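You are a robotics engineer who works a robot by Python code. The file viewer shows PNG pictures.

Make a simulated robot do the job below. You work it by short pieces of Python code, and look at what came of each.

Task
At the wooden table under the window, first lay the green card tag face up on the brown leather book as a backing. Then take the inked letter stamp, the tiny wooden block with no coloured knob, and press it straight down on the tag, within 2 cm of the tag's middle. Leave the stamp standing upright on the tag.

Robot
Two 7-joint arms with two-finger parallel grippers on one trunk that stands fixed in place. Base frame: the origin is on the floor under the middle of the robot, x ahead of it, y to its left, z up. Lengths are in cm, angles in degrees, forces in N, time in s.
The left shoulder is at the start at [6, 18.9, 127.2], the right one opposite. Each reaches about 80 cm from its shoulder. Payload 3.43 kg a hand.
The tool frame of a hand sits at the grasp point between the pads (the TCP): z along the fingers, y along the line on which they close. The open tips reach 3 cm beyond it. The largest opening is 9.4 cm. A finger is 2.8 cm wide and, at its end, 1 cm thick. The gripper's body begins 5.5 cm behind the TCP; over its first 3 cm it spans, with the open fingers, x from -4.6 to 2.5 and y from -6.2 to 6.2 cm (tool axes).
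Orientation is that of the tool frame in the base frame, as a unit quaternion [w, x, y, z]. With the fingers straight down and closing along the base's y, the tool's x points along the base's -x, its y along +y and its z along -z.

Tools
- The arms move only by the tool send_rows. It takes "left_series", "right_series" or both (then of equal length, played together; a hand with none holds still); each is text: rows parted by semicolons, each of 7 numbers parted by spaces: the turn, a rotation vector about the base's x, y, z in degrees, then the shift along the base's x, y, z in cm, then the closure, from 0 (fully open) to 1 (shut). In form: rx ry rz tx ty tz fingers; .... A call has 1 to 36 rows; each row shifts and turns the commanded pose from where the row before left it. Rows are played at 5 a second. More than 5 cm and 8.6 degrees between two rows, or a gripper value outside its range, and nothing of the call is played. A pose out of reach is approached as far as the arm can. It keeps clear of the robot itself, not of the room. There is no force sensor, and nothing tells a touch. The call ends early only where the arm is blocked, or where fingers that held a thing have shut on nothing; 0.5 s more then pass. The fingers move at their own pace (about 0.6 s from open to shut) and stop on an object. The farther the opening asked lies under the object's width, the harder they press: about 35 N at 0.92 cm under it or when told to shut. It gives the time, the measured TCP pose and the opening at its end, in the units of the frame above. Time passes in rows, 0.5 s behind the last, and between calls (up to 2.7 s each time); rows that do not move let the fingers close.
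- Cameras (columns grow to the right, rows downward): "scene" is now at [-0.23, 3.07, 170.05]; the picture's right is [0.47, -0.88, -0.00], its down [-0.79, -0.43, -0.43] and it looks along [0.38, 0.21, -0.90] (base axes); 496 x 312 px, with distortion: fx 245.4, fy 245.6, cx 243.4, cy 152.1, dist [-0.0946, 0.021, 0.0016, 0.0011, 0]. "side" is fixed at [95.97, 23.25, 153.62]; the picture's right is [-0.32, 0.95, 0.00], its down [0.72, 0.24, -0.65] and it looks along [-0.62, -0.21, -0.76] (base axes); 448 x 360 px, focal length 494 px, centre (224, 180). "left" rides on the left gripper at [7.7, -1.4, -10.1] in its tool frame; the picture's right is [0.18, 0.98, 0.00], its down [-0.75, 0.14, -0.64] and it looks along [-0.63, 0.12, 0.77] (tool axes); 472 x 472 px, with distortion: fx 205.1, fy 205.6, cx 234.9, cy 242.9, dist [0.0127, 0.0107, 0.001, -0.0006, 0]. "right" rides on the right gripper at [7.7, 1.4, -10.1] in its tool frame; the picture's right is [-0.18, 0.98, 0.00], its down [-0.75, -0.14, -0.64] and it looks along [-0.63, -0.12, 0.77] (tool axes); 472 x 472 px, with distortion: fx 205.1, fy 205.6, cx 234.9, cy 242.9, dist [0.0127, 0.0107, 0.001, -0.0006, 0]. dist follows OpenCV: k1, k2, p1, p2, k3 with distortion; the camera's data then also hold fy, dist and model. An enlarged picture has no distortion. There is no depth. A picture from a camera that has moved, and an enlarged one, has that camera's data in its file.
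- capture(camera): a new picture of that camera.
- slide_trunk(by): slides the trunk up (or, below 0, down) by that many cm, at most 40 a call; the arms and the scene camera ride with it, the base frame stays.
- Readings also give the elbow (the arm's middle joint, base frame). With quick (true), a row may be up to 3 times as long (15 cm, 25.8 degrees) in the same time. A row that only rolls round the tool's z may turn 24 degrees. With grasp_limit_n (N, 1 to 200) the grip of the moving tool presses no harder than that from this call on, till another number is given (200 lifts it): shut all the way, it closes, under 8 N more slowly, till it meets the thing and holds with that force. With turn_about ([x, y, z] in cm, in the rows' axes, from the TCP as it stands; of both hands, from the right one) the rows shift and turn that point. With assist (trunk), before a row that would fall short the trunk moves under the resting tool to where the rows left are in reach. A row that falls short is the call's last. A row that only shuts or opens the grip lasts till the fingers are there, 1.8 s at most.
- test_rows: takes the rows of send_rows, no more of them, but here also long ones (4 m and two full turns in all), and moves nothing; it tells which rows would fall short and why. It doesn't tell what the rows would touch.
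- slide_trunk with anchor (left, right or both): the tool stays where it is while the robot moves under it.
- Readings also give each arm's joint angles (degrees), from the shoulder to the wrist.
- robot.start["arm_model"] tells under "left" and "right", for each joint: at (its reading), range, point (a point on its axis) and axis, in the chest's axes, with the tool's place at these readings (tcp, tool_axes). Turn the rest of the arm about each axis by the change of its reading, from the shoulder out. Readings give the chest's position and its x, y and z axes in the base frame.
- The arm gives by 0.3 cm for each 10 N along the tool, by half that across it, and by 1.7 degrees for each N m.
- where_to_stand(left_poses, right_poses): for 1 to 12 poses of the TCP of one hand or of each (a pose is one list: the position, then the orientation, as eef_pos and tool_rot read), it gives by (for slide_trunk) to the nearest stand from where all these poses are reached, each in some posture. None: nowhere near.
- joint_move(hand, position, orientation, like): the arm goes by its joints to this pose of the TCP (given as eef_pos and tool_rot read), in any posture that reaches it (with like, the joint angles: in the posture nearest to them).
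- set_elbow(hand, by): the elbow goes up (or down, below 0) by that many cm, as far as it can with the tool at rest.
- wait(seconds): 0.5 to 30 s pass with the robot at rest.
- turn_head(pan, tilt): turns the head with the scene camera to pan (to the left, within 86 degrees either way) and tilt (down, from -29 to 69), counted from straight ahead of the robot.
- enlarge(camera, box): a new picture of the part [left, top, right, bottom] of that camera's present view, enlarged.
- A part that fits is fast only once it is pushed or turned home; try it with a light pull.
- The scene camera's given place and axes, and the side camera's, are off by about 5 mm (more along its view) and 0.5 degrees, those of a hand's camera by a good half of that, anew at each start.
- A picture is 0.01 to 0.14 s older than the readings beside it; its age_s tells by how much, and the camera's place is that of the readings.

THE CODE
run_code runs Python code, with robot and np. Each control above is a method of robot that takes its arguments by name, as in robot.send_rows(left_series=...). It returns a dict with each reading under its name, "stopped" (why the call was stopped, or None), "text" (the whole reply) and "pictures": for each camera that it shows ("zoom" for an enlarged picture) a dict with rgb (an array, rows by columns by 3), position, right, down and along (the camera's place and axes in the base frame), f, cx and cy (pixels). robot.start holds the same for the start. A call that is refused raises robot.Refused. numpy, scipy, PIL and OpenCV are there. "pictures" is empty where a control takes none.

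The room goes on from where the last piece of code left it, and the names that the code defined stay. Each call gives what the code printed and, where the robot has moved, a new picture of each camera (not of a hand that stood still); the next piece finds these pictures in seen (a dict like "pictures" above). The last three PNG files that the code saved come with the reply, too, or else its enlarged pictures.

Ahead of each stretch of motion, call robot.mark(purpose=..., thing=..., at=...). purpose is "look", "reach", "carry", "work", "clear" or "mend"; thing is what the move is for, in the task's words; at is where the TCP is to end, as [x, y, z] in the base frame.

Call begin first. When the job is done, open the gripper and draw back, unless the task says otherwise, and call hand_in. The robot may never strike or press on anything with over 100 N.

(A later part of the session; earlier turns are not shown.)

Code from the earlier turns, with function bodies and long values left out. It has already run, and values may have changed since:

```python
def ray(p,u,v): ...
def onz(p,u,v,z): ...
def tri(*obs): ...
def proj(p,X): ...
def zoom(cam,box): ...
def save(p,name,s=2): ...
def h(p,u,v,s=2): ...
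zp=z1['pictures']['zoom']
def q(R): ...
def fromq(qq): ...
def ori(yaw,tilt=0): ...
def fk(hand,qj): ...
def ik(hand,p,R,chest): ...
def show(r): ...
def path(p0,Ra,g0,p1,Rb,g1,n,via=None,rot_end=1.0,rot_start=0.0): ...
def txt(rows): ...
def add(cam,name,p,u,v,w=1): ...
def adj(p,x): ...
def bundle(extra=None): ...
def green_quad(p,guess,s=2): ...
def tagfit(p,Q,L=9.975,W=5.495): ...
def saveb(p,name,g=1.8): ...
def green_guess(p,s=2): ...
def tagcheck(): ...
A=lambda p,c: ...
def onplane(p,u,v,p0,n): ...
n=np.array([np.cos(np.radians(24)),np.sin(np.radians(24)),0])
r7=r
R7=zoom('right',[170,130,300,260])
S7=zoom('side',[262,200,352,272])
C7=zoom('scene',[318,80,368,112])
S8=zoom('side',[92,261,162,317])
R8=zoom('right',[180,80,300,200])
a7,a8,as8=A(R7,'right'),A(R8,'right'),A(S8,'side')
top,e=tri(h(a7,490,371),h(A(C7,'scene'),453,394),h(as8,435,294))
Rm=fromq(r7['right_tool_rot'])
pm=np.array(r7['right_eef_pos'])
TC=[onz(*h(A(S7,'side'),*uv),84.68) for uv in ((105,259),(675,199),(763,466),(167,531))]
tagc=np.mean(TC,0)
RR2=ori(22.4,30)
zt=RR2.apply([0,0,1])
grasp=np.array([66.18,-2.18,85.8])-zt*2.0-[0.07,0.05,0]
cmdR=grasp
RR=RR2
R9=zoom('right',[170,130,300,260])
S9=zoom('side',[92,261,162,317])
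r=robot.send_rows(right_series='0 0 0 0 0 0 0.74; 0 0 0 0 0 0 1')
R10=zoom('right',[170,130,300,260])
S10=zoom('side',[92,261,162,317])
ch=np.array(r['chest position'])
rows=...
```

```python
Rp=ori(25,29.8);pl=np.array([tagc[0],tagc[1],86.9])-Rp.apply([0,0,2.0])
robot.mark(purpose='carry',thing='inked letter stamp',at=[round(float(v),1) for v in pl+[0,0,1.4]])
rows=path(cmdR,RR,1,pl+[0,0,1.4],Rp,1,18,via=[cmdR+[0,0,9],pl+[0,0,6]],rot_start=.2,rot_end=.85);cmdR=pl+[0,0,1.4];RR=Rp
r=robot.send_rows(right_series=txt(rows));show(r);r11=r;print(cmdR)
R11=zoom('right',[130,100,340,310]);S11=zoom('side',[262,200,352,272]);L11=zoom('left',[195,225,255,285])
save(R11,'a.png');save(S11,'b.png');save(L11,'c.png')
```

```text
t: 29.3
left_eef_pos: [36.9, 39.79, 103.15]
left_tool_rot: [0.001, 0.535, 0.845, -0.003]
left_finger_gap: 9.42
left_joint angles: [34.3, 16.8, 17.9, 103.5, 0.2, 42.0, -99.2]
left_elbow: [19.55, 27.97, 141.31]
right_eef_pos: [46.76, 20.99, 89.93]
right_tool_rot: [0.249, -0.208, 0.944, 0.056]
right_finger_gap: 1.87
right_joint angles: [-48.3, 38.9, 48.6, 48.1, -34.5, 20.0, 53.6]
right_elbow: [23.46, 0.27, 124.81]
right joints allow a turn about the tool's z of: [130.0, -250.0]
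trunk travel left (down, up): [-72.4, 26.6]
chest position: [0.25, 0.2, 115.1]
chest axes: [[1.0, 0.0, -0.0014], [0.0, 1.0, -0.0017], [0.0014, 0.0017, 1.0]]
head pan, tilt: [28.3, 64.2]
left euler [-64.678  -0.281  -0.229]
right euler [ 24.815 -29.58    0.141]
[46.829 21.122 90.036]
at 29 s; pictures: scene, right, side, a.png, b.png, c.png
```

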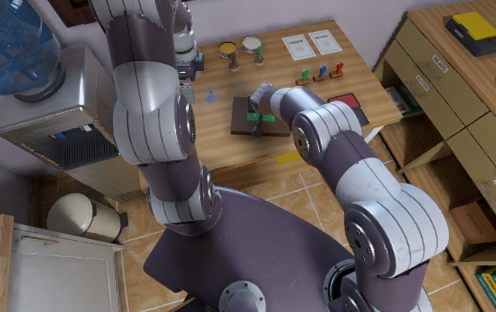

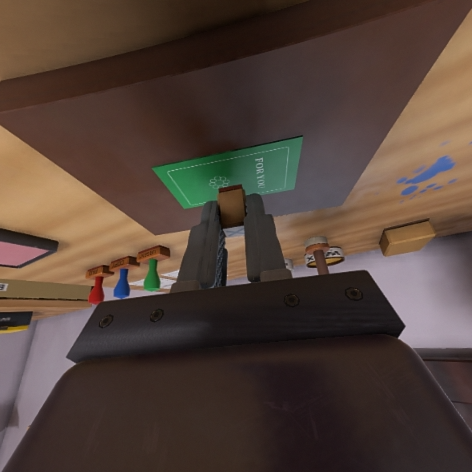

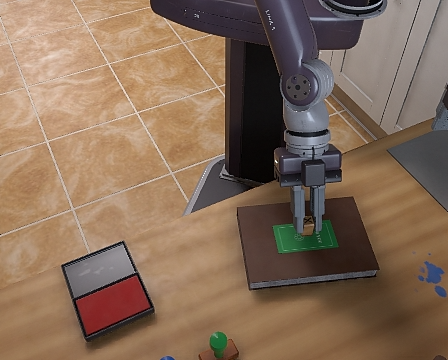

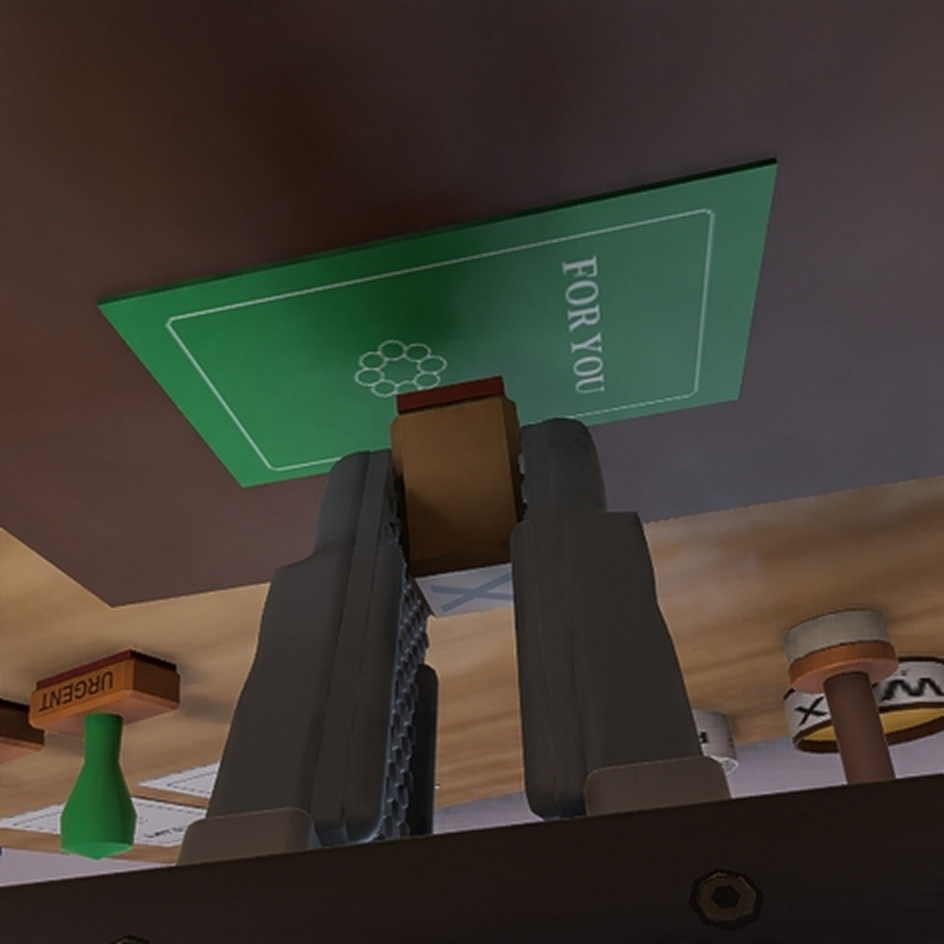

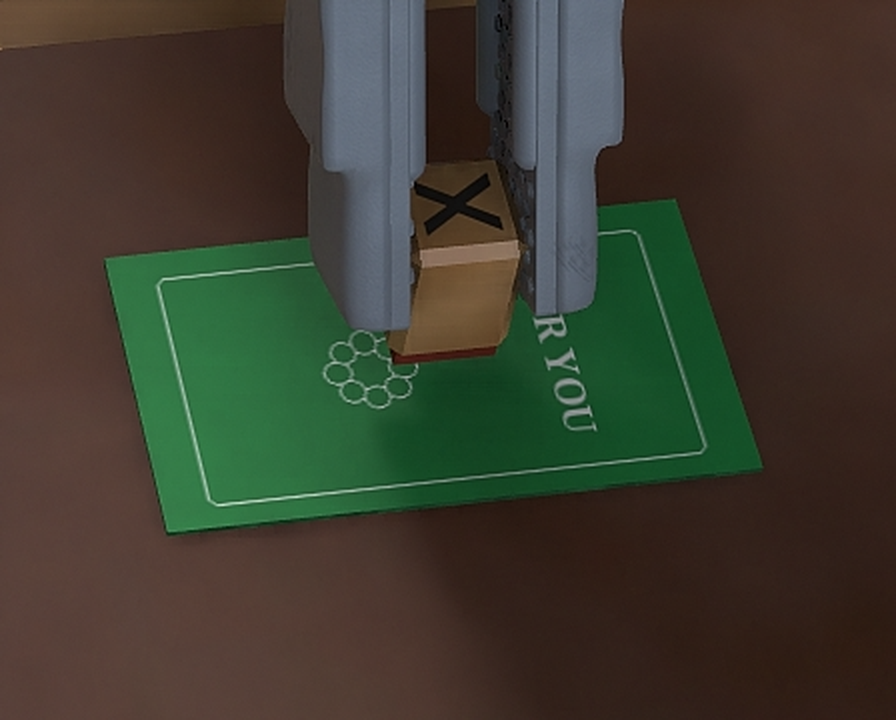

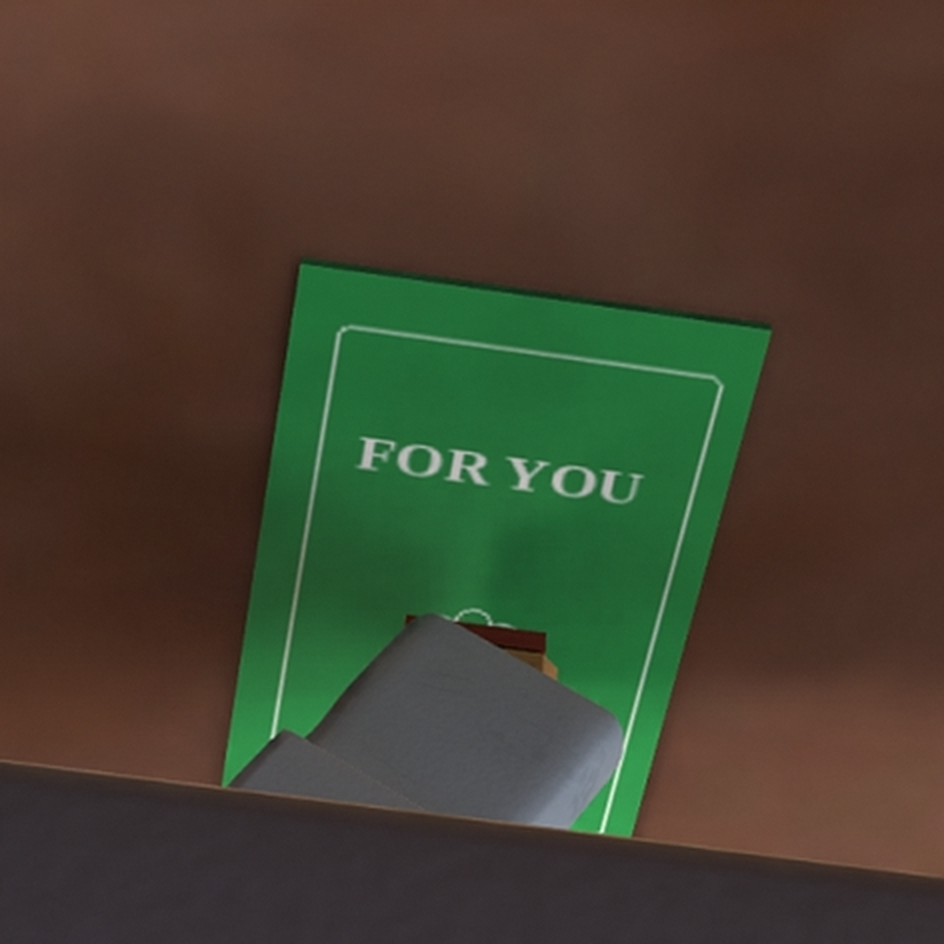

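```python
aR,aS,aL=A(R11,'right'),A(S11,'side'),A(L11,'left')
for uS,uR in zip(((105,259),(675,199),(763,466),(167,531)),((98,304),(777,164),(738,398),(244,487))): print(tri(h(aS,*uS),h(aR,*uR)))
print('tag L',tri(h(aS,675,199),h(aL,301,265)),tri(h(aS,763,466),h(aL,771,330)),tri(h(aR,777,164),h(aL,301,265)))
print('rubber far-left',tri(h(aS,494,357),h(aL,546,632)),'near-left',tri(h(aR,501,376),h(aL,406,615)))
print('top',tri(h(aS,458,204),h(aR,477,591)))
```

```text
(array([47.42 , 15.889, 84.671]), [0.02, 0.02])
(array([43.103, 24.892, 84.709]), [0.03, 0.03])
(array([48.045, 27.25 , 84.712]), [0.02, 0.02])
(array([52.381, 18.249, 84.718]), [0.04, 0.04])
tag L (array([43.087, 24.853, 84.68 ]), [0.02, 0.02]) (array([48.019, 27.221, 84.675]), [0.02, 0.02]) (array([43.057, 24.891, 84.757]), [0.0, 0.0])
rubber far-left (array([48.114, 22.573, 85.832]), [0.02, 0.02]) near-left (array([46.532, 21.899, 85.951]), [0.01, 0.01])
top (array([47.714, 21.492, 89.109]), [0.03, 0.03])
at 29 s; pictures: none, as the robot has not moved
```

```python
robot.mark(purpose='work',thing='inked letter stamp',at=[46.8,21.0,88.7])
dz=[.25,.4,.3,.2,.15,.15,.15,.1,0,0]
r=robot.send_rows(right_series=txt([[0,0,0,0,0,-d,1] for d in dz]));cmdR=cmdR-[0,0,sum(dz)];show(r);print(cmdR);r12=r
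R12=zoom('right',[130,100,340,310]);S12=zoom('side',[262,200,352,272]);L12=zoom('left',[195,225,255,285])
save(R12,'a.png');save(S12,'b.png');save(L12,'c.png')
```

```text
t: 31.4
left_eef_pos: [36.86, 39.78, 103.17]
left_tool_rot: [0.001, 0.535, 0.845, -0.003]
left_finger_gap: 9.42
left_joint angles: [34.2, 16.9, 17.9, 103.4, 0.2, 42.0, -99.2]
left_elbow: [19.6, 28.39, 141.43]
right_eef_pos: [46.85, 20.99, 88.74]
right_tool_rot: [0.25, -0.208, 0.944, 0.057]
right_finger_gap: 1.87
right_joint angles: [-48.4, 40.7, 49.2, 46.4, -35.8, 19.3, 55.0]
right_elbow: [23.35, 0.8, 123.76]
right joints allow a turn about the tool's z of: [130.0, -260.0]
trunk travel left (down, up): [-72.4, 26.6]
chest position: [0.19, 0.14, 115.25]
chest axes: [[1.0, 0.0, -0.0007], [0.0, 1.0, -0.0014], [0.0007, 0.0014, 1.0]]
head pan, tilt: [28.3, 64.2]
left euler [-64.678  -0.281  -0.229]
right euler [ 24.789 -29.712   0.239]
[46.829 21.122 88.336]
at 31 s; pictures: scene, right, side, a.png, b.png, c.png
```

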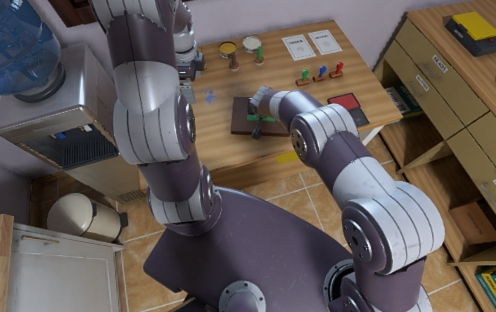

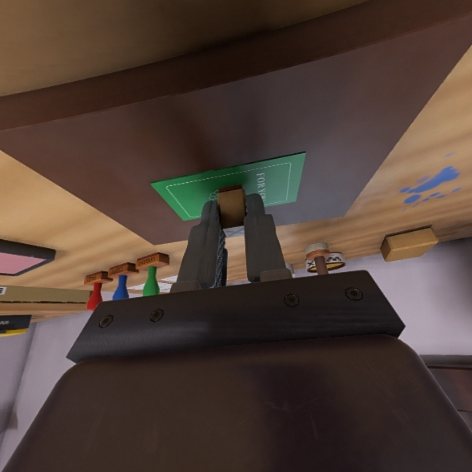

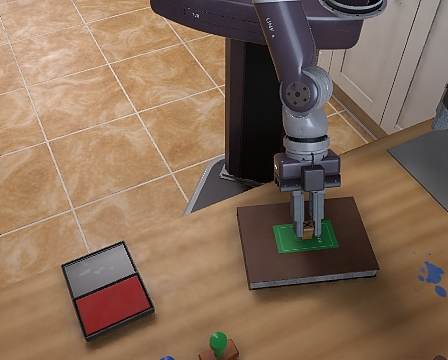

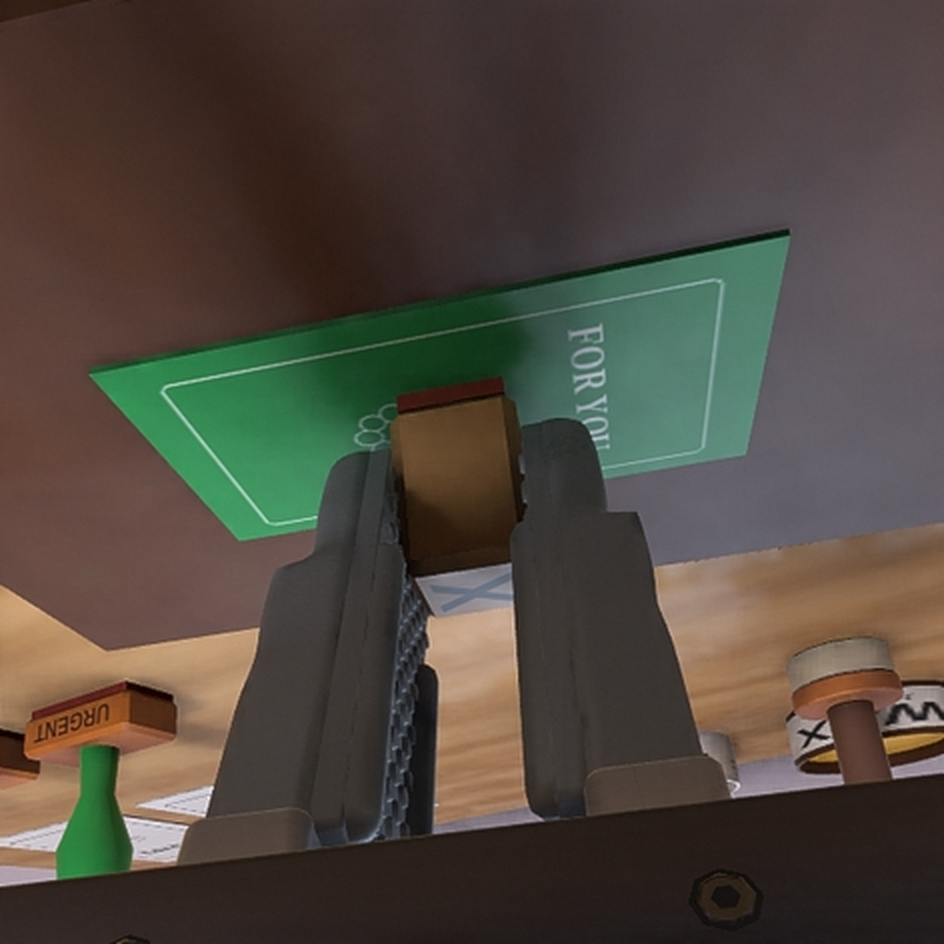

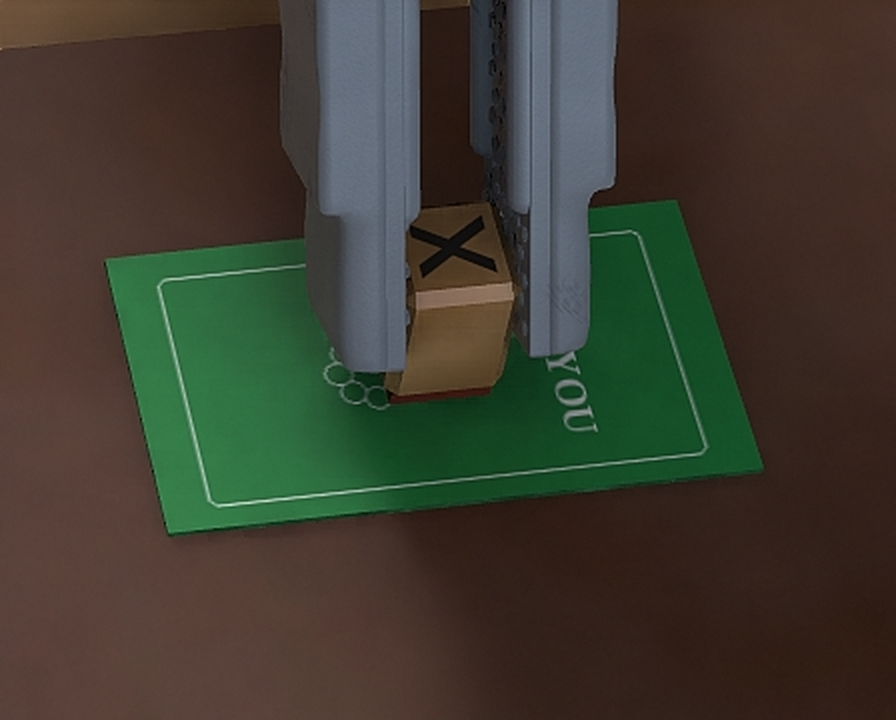

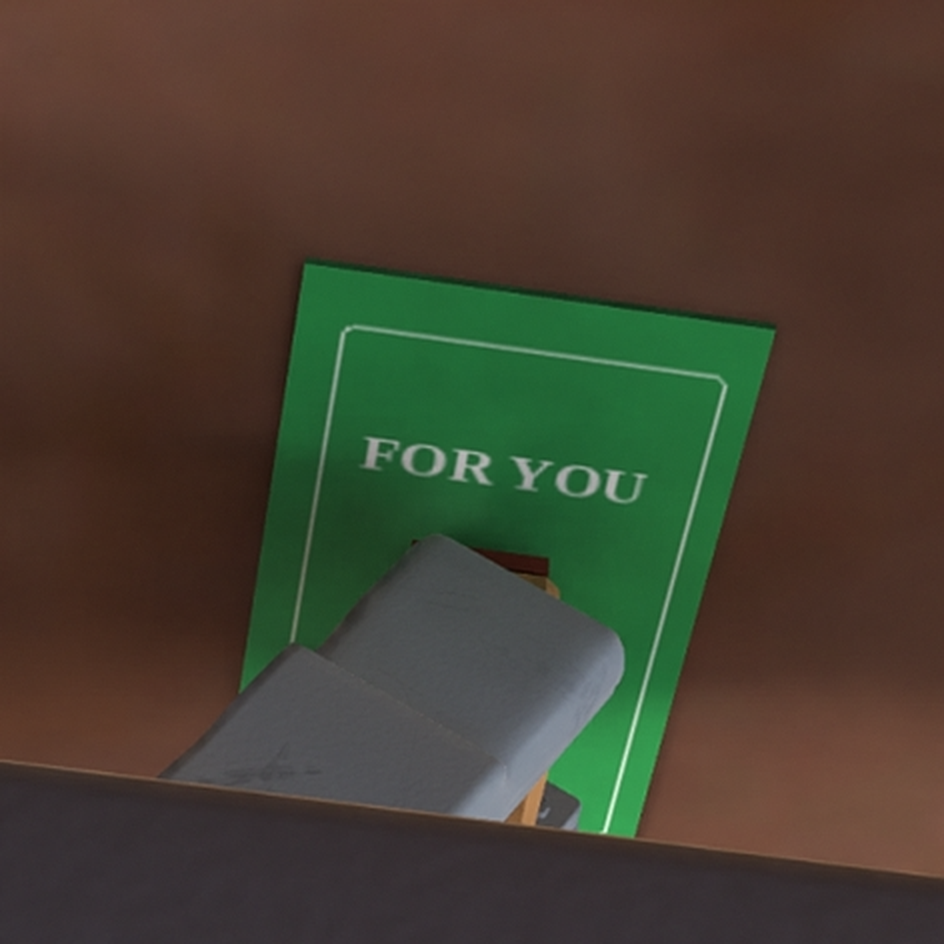

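```python
dz=[-.1,-.1,0,0,.25,.25,.15]
r=robot.send_rows(right_series=txt([[0,0,0,0,0,d,1] for d in dz]));cmdR=cmdR+[0,0,sum(dz)];print(r['stopped'],r['right_eef_pos'],r['right_finger_gap'],cmdR)
endR=np.array([40.,6.,101.])
robot.mark(purpose='clear',thing='inked letter stamp',at=list(endR))
r=robot.send_rows(right_series='0 0 0 0 0 0 0.74; 0 0 0 0 0 0 0.45');show(r)
R13=zoom('right',[130,100,340,310]);S13=zoom('side',[262,200,352,272])
save(R13,'a.png');save(S13,'b.png')
```

```text
None [46.89, 21.07, 88.77] 1.87 [46.829 21.122 88.786]
t: 34.1
left_eef_pos: [36.89, 39.79, 103.17]
left_tool_rot: [0.001, 0.535, 0.845, -0.003]
left_finger_gap: 9.42
left_joint angles: [34.3, 16.8, 17.9, 103.5, 0.2, 42.0, -99.2]
left_elbow: [19.66, 27.99, 141.68]
right_eef_pos: [46.88, 21.1, 88.79]
right_tool_rot: [0.251, -0.209, 0.944, 0.056]
right_finger_gap: 5.2
right_joint angles: [-48.4, 40.5, 49.3, 46.4, -36.0, 19.5, 55.2]
right_elbow: [23.54, 0.51, 123.68]
right joints allow a turn about the tool's z of: [130.0, -250.0]
trunk travel left (down, up): [-72.4, 26.6]
chest position: [0.23, 0.23, 115.23]
chest axes: [[1.0, 0.0, -0.0014], [0.0, 1.0, -0.0017], [0.0014, 0.0017, 1.0]]
head pan, tilt: [28.3, 64.2]
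left euler [-64.678  -0.281  -0.229]
right euler [ 24.953 -29.79    0.053]
at 34 s; pictures: scene, right, side, a.png, b.png
```

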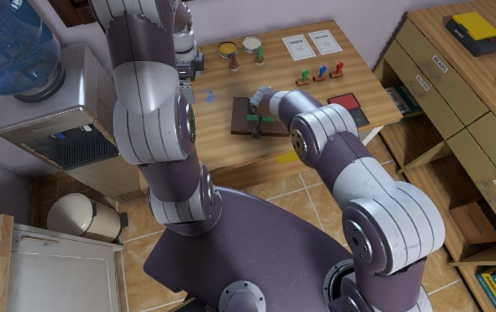

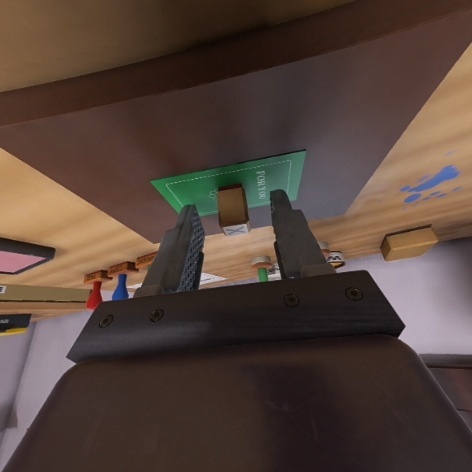

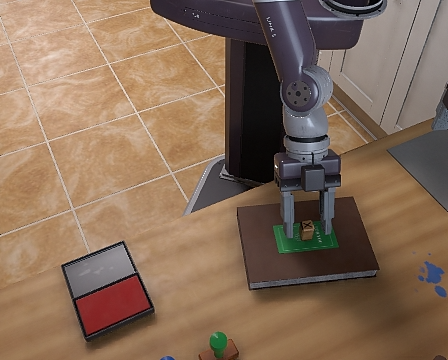

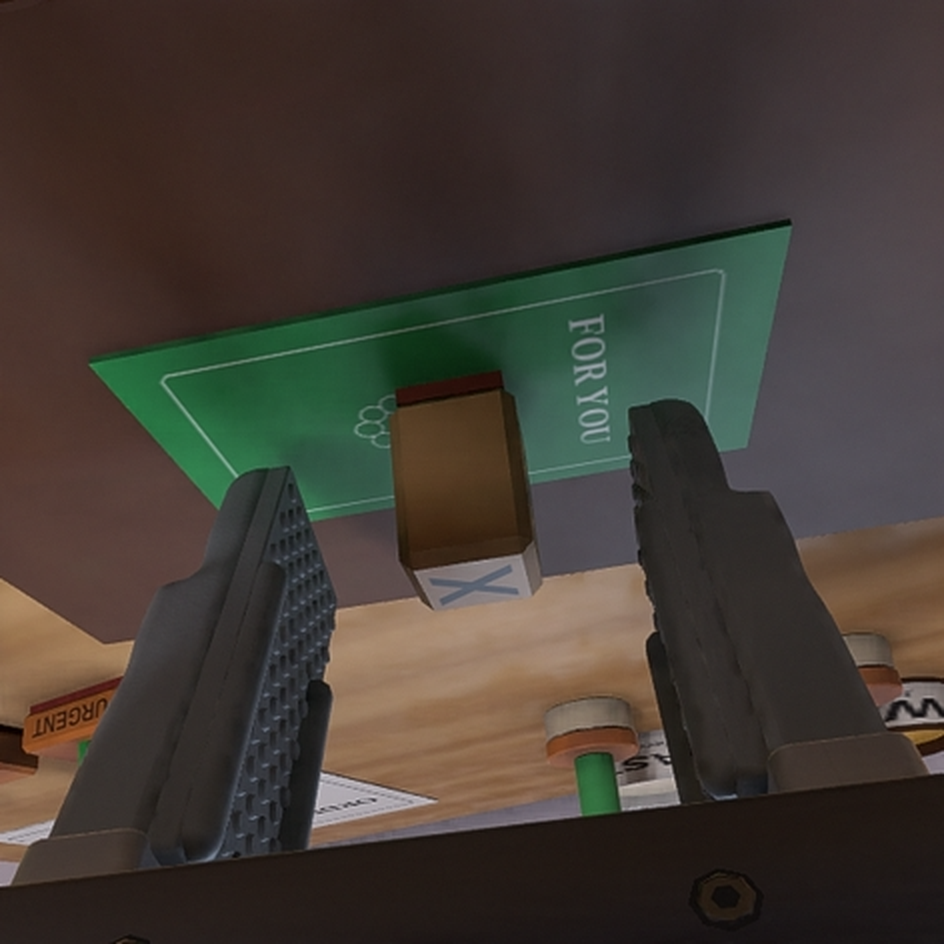

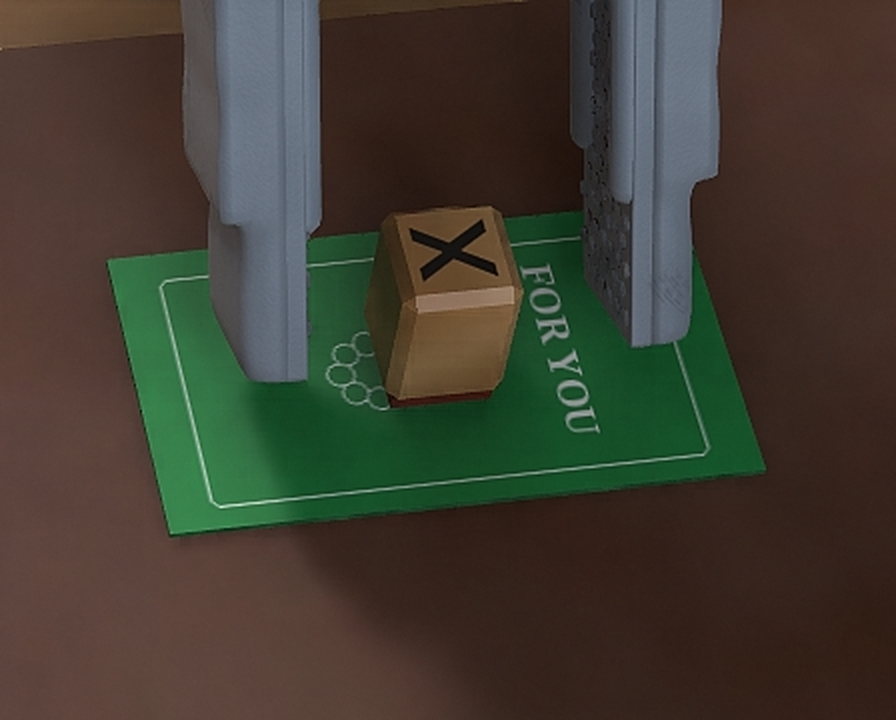

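```python
zt=RR.apply([0,0,1])
rows=path(cmdR,RR,0.45,endR,ori(22,15),0.0,12,via=[cmdR-zt*6+[0,0,1],cmdR-zt*12+[0,-1,0]],rot_start=.2)
t=robot.test_rows(right_series=txt(rows))['text'];print(t)
if t=='every row is in reach':
    r=robot.send_rows(right_series=txt(rows));show(r)
S14=zoom('side',[262,200,352,272]);C14=zoom('scene',[225,92,295,138]);L14=zoom('left',[195,225,255,285])
save(S14,'a.png');save(C14,'b.png');save(L14,'c.png')
```

```text
every row is in reach
t: 36.9
left_eef_pos: [36.91, 39.79, 103.16]
left_tool_rot: [0.001, 0.535, 0.845, -0.003]
left_finger_gap: 9.42
left_joint angles: [34.3, 17.0, 17.9, 103.3, 0.2, 42.1, -99.3]
left_elbow: [19.57, 28.44, 141.48]
right_eef_pos: [39.97, 5.67, 101.2]
right_tool_rot: [0.129, -0.19, 0.973, 0.025]
right_finger_gap: 9.2
right_joint angles: [-37.8, 3.2, 48.2, 85.1, -8.2, 29.1, 22.3]
right_elbow: [18.31, -9.61, 138.07]
right joints allow a turn about the tool's z of: [150.0, -190.0]
trunk travel left (down, up): [-72.4, 26.6]
chest position: [0.13, 0.09, 115.19]
chest axes: [[1.0, 0.0, -0.0011], [0.0, 1.0, -0.001], [0.0011, 0.001, 1.0]]
head pan, tilt: [28.3, 64.2]
left euler [-64.678  -0.281  -0.229]
right euler [ 22.101 -15.1    -0.022]
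at 37 s; pictures: scene, right, side, a.png, b.png, c.png
```

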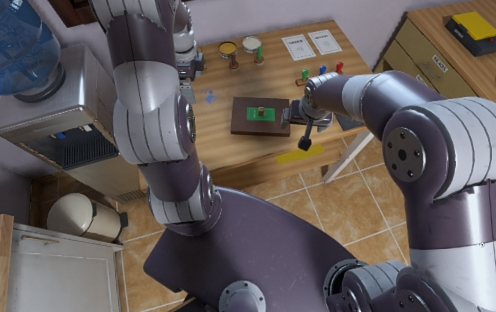

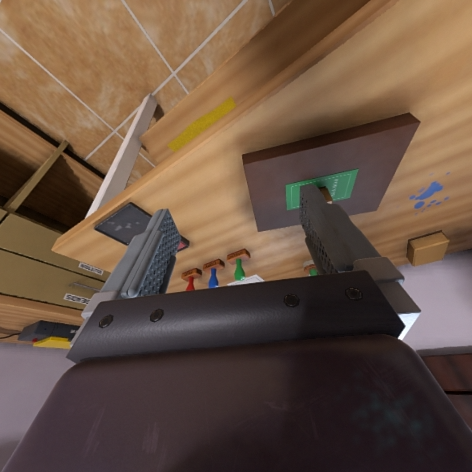

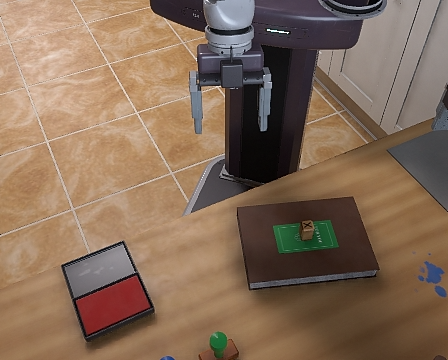

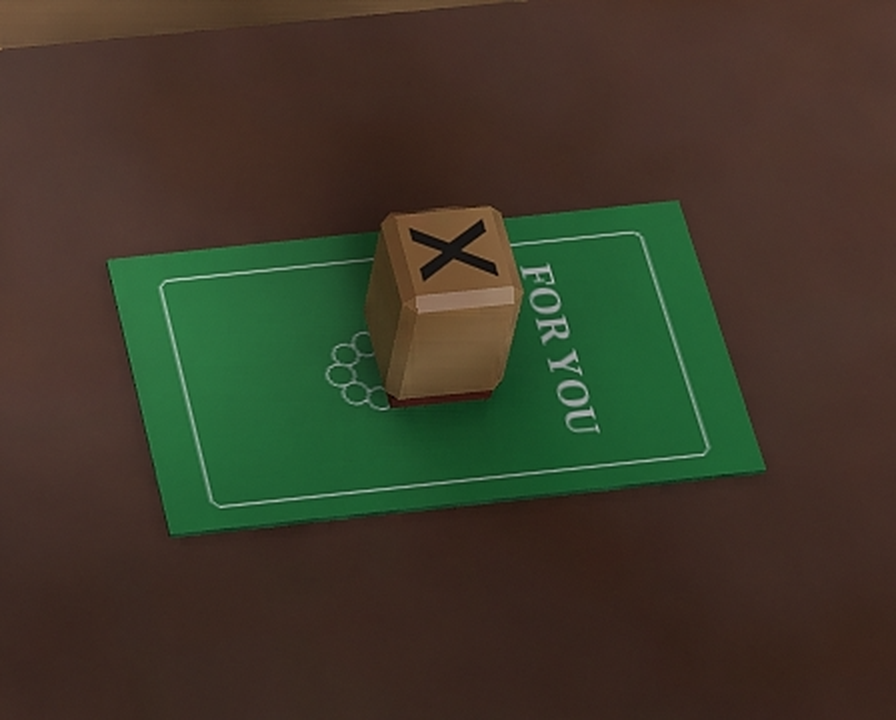

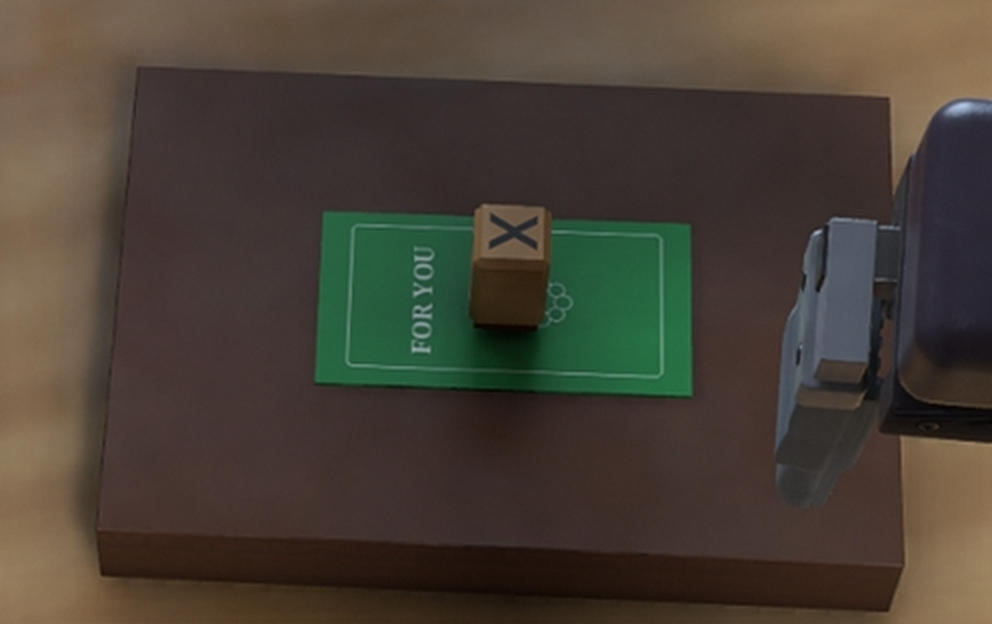

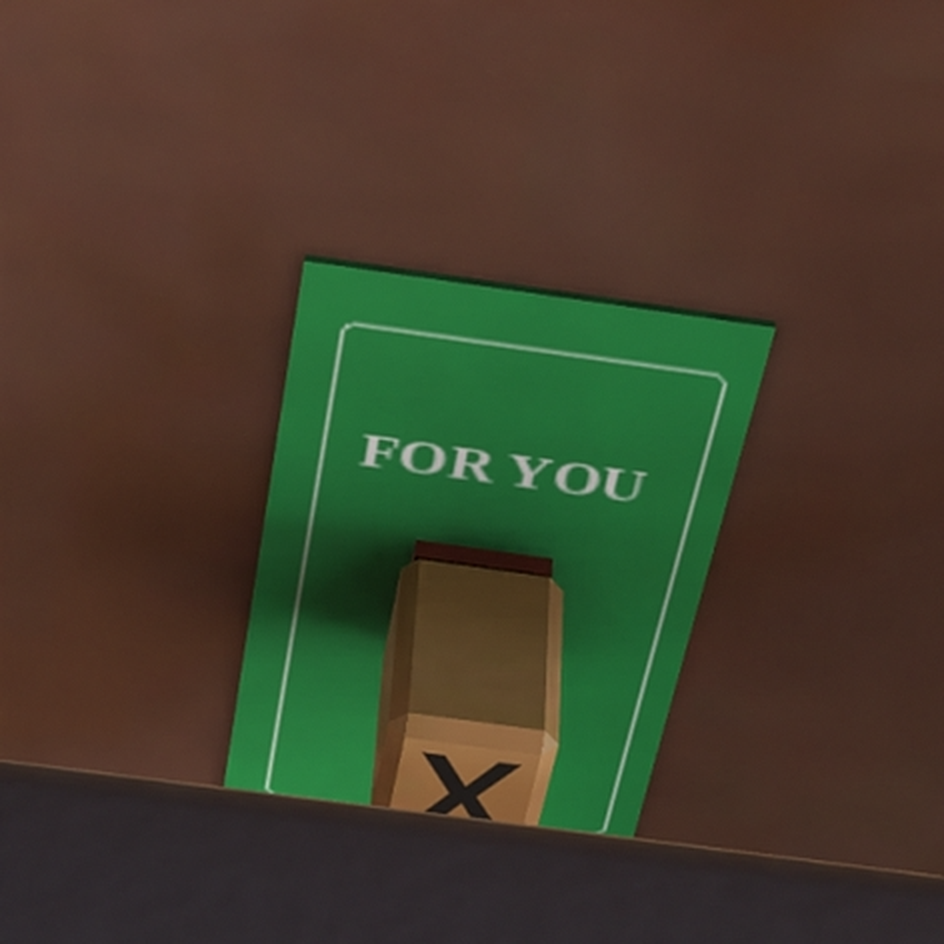

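```python
aS,aC=A(S14,'side'),A(C14,'scene')
T=np.mean([tri(h(aS,*a),h(aC,*b))[0] for a,b in zip(((107,260),(679,200),(766,469),(169,533)),((692,395),(315,382),(323,211),(691,224)))],0)
S=tri(h(aS,454,249),h(aC,513,232))[0];print(T,S,np.linalg.norm((S-T)[:2]))
```

```text
[47.735 21.594 84.66 ] [47.707 21.559 87.881] 0.04503001868262087
at 37 s; pictures: none, as the robot has not moved
```

Request:
hand_in()

```text
Handed in.
```

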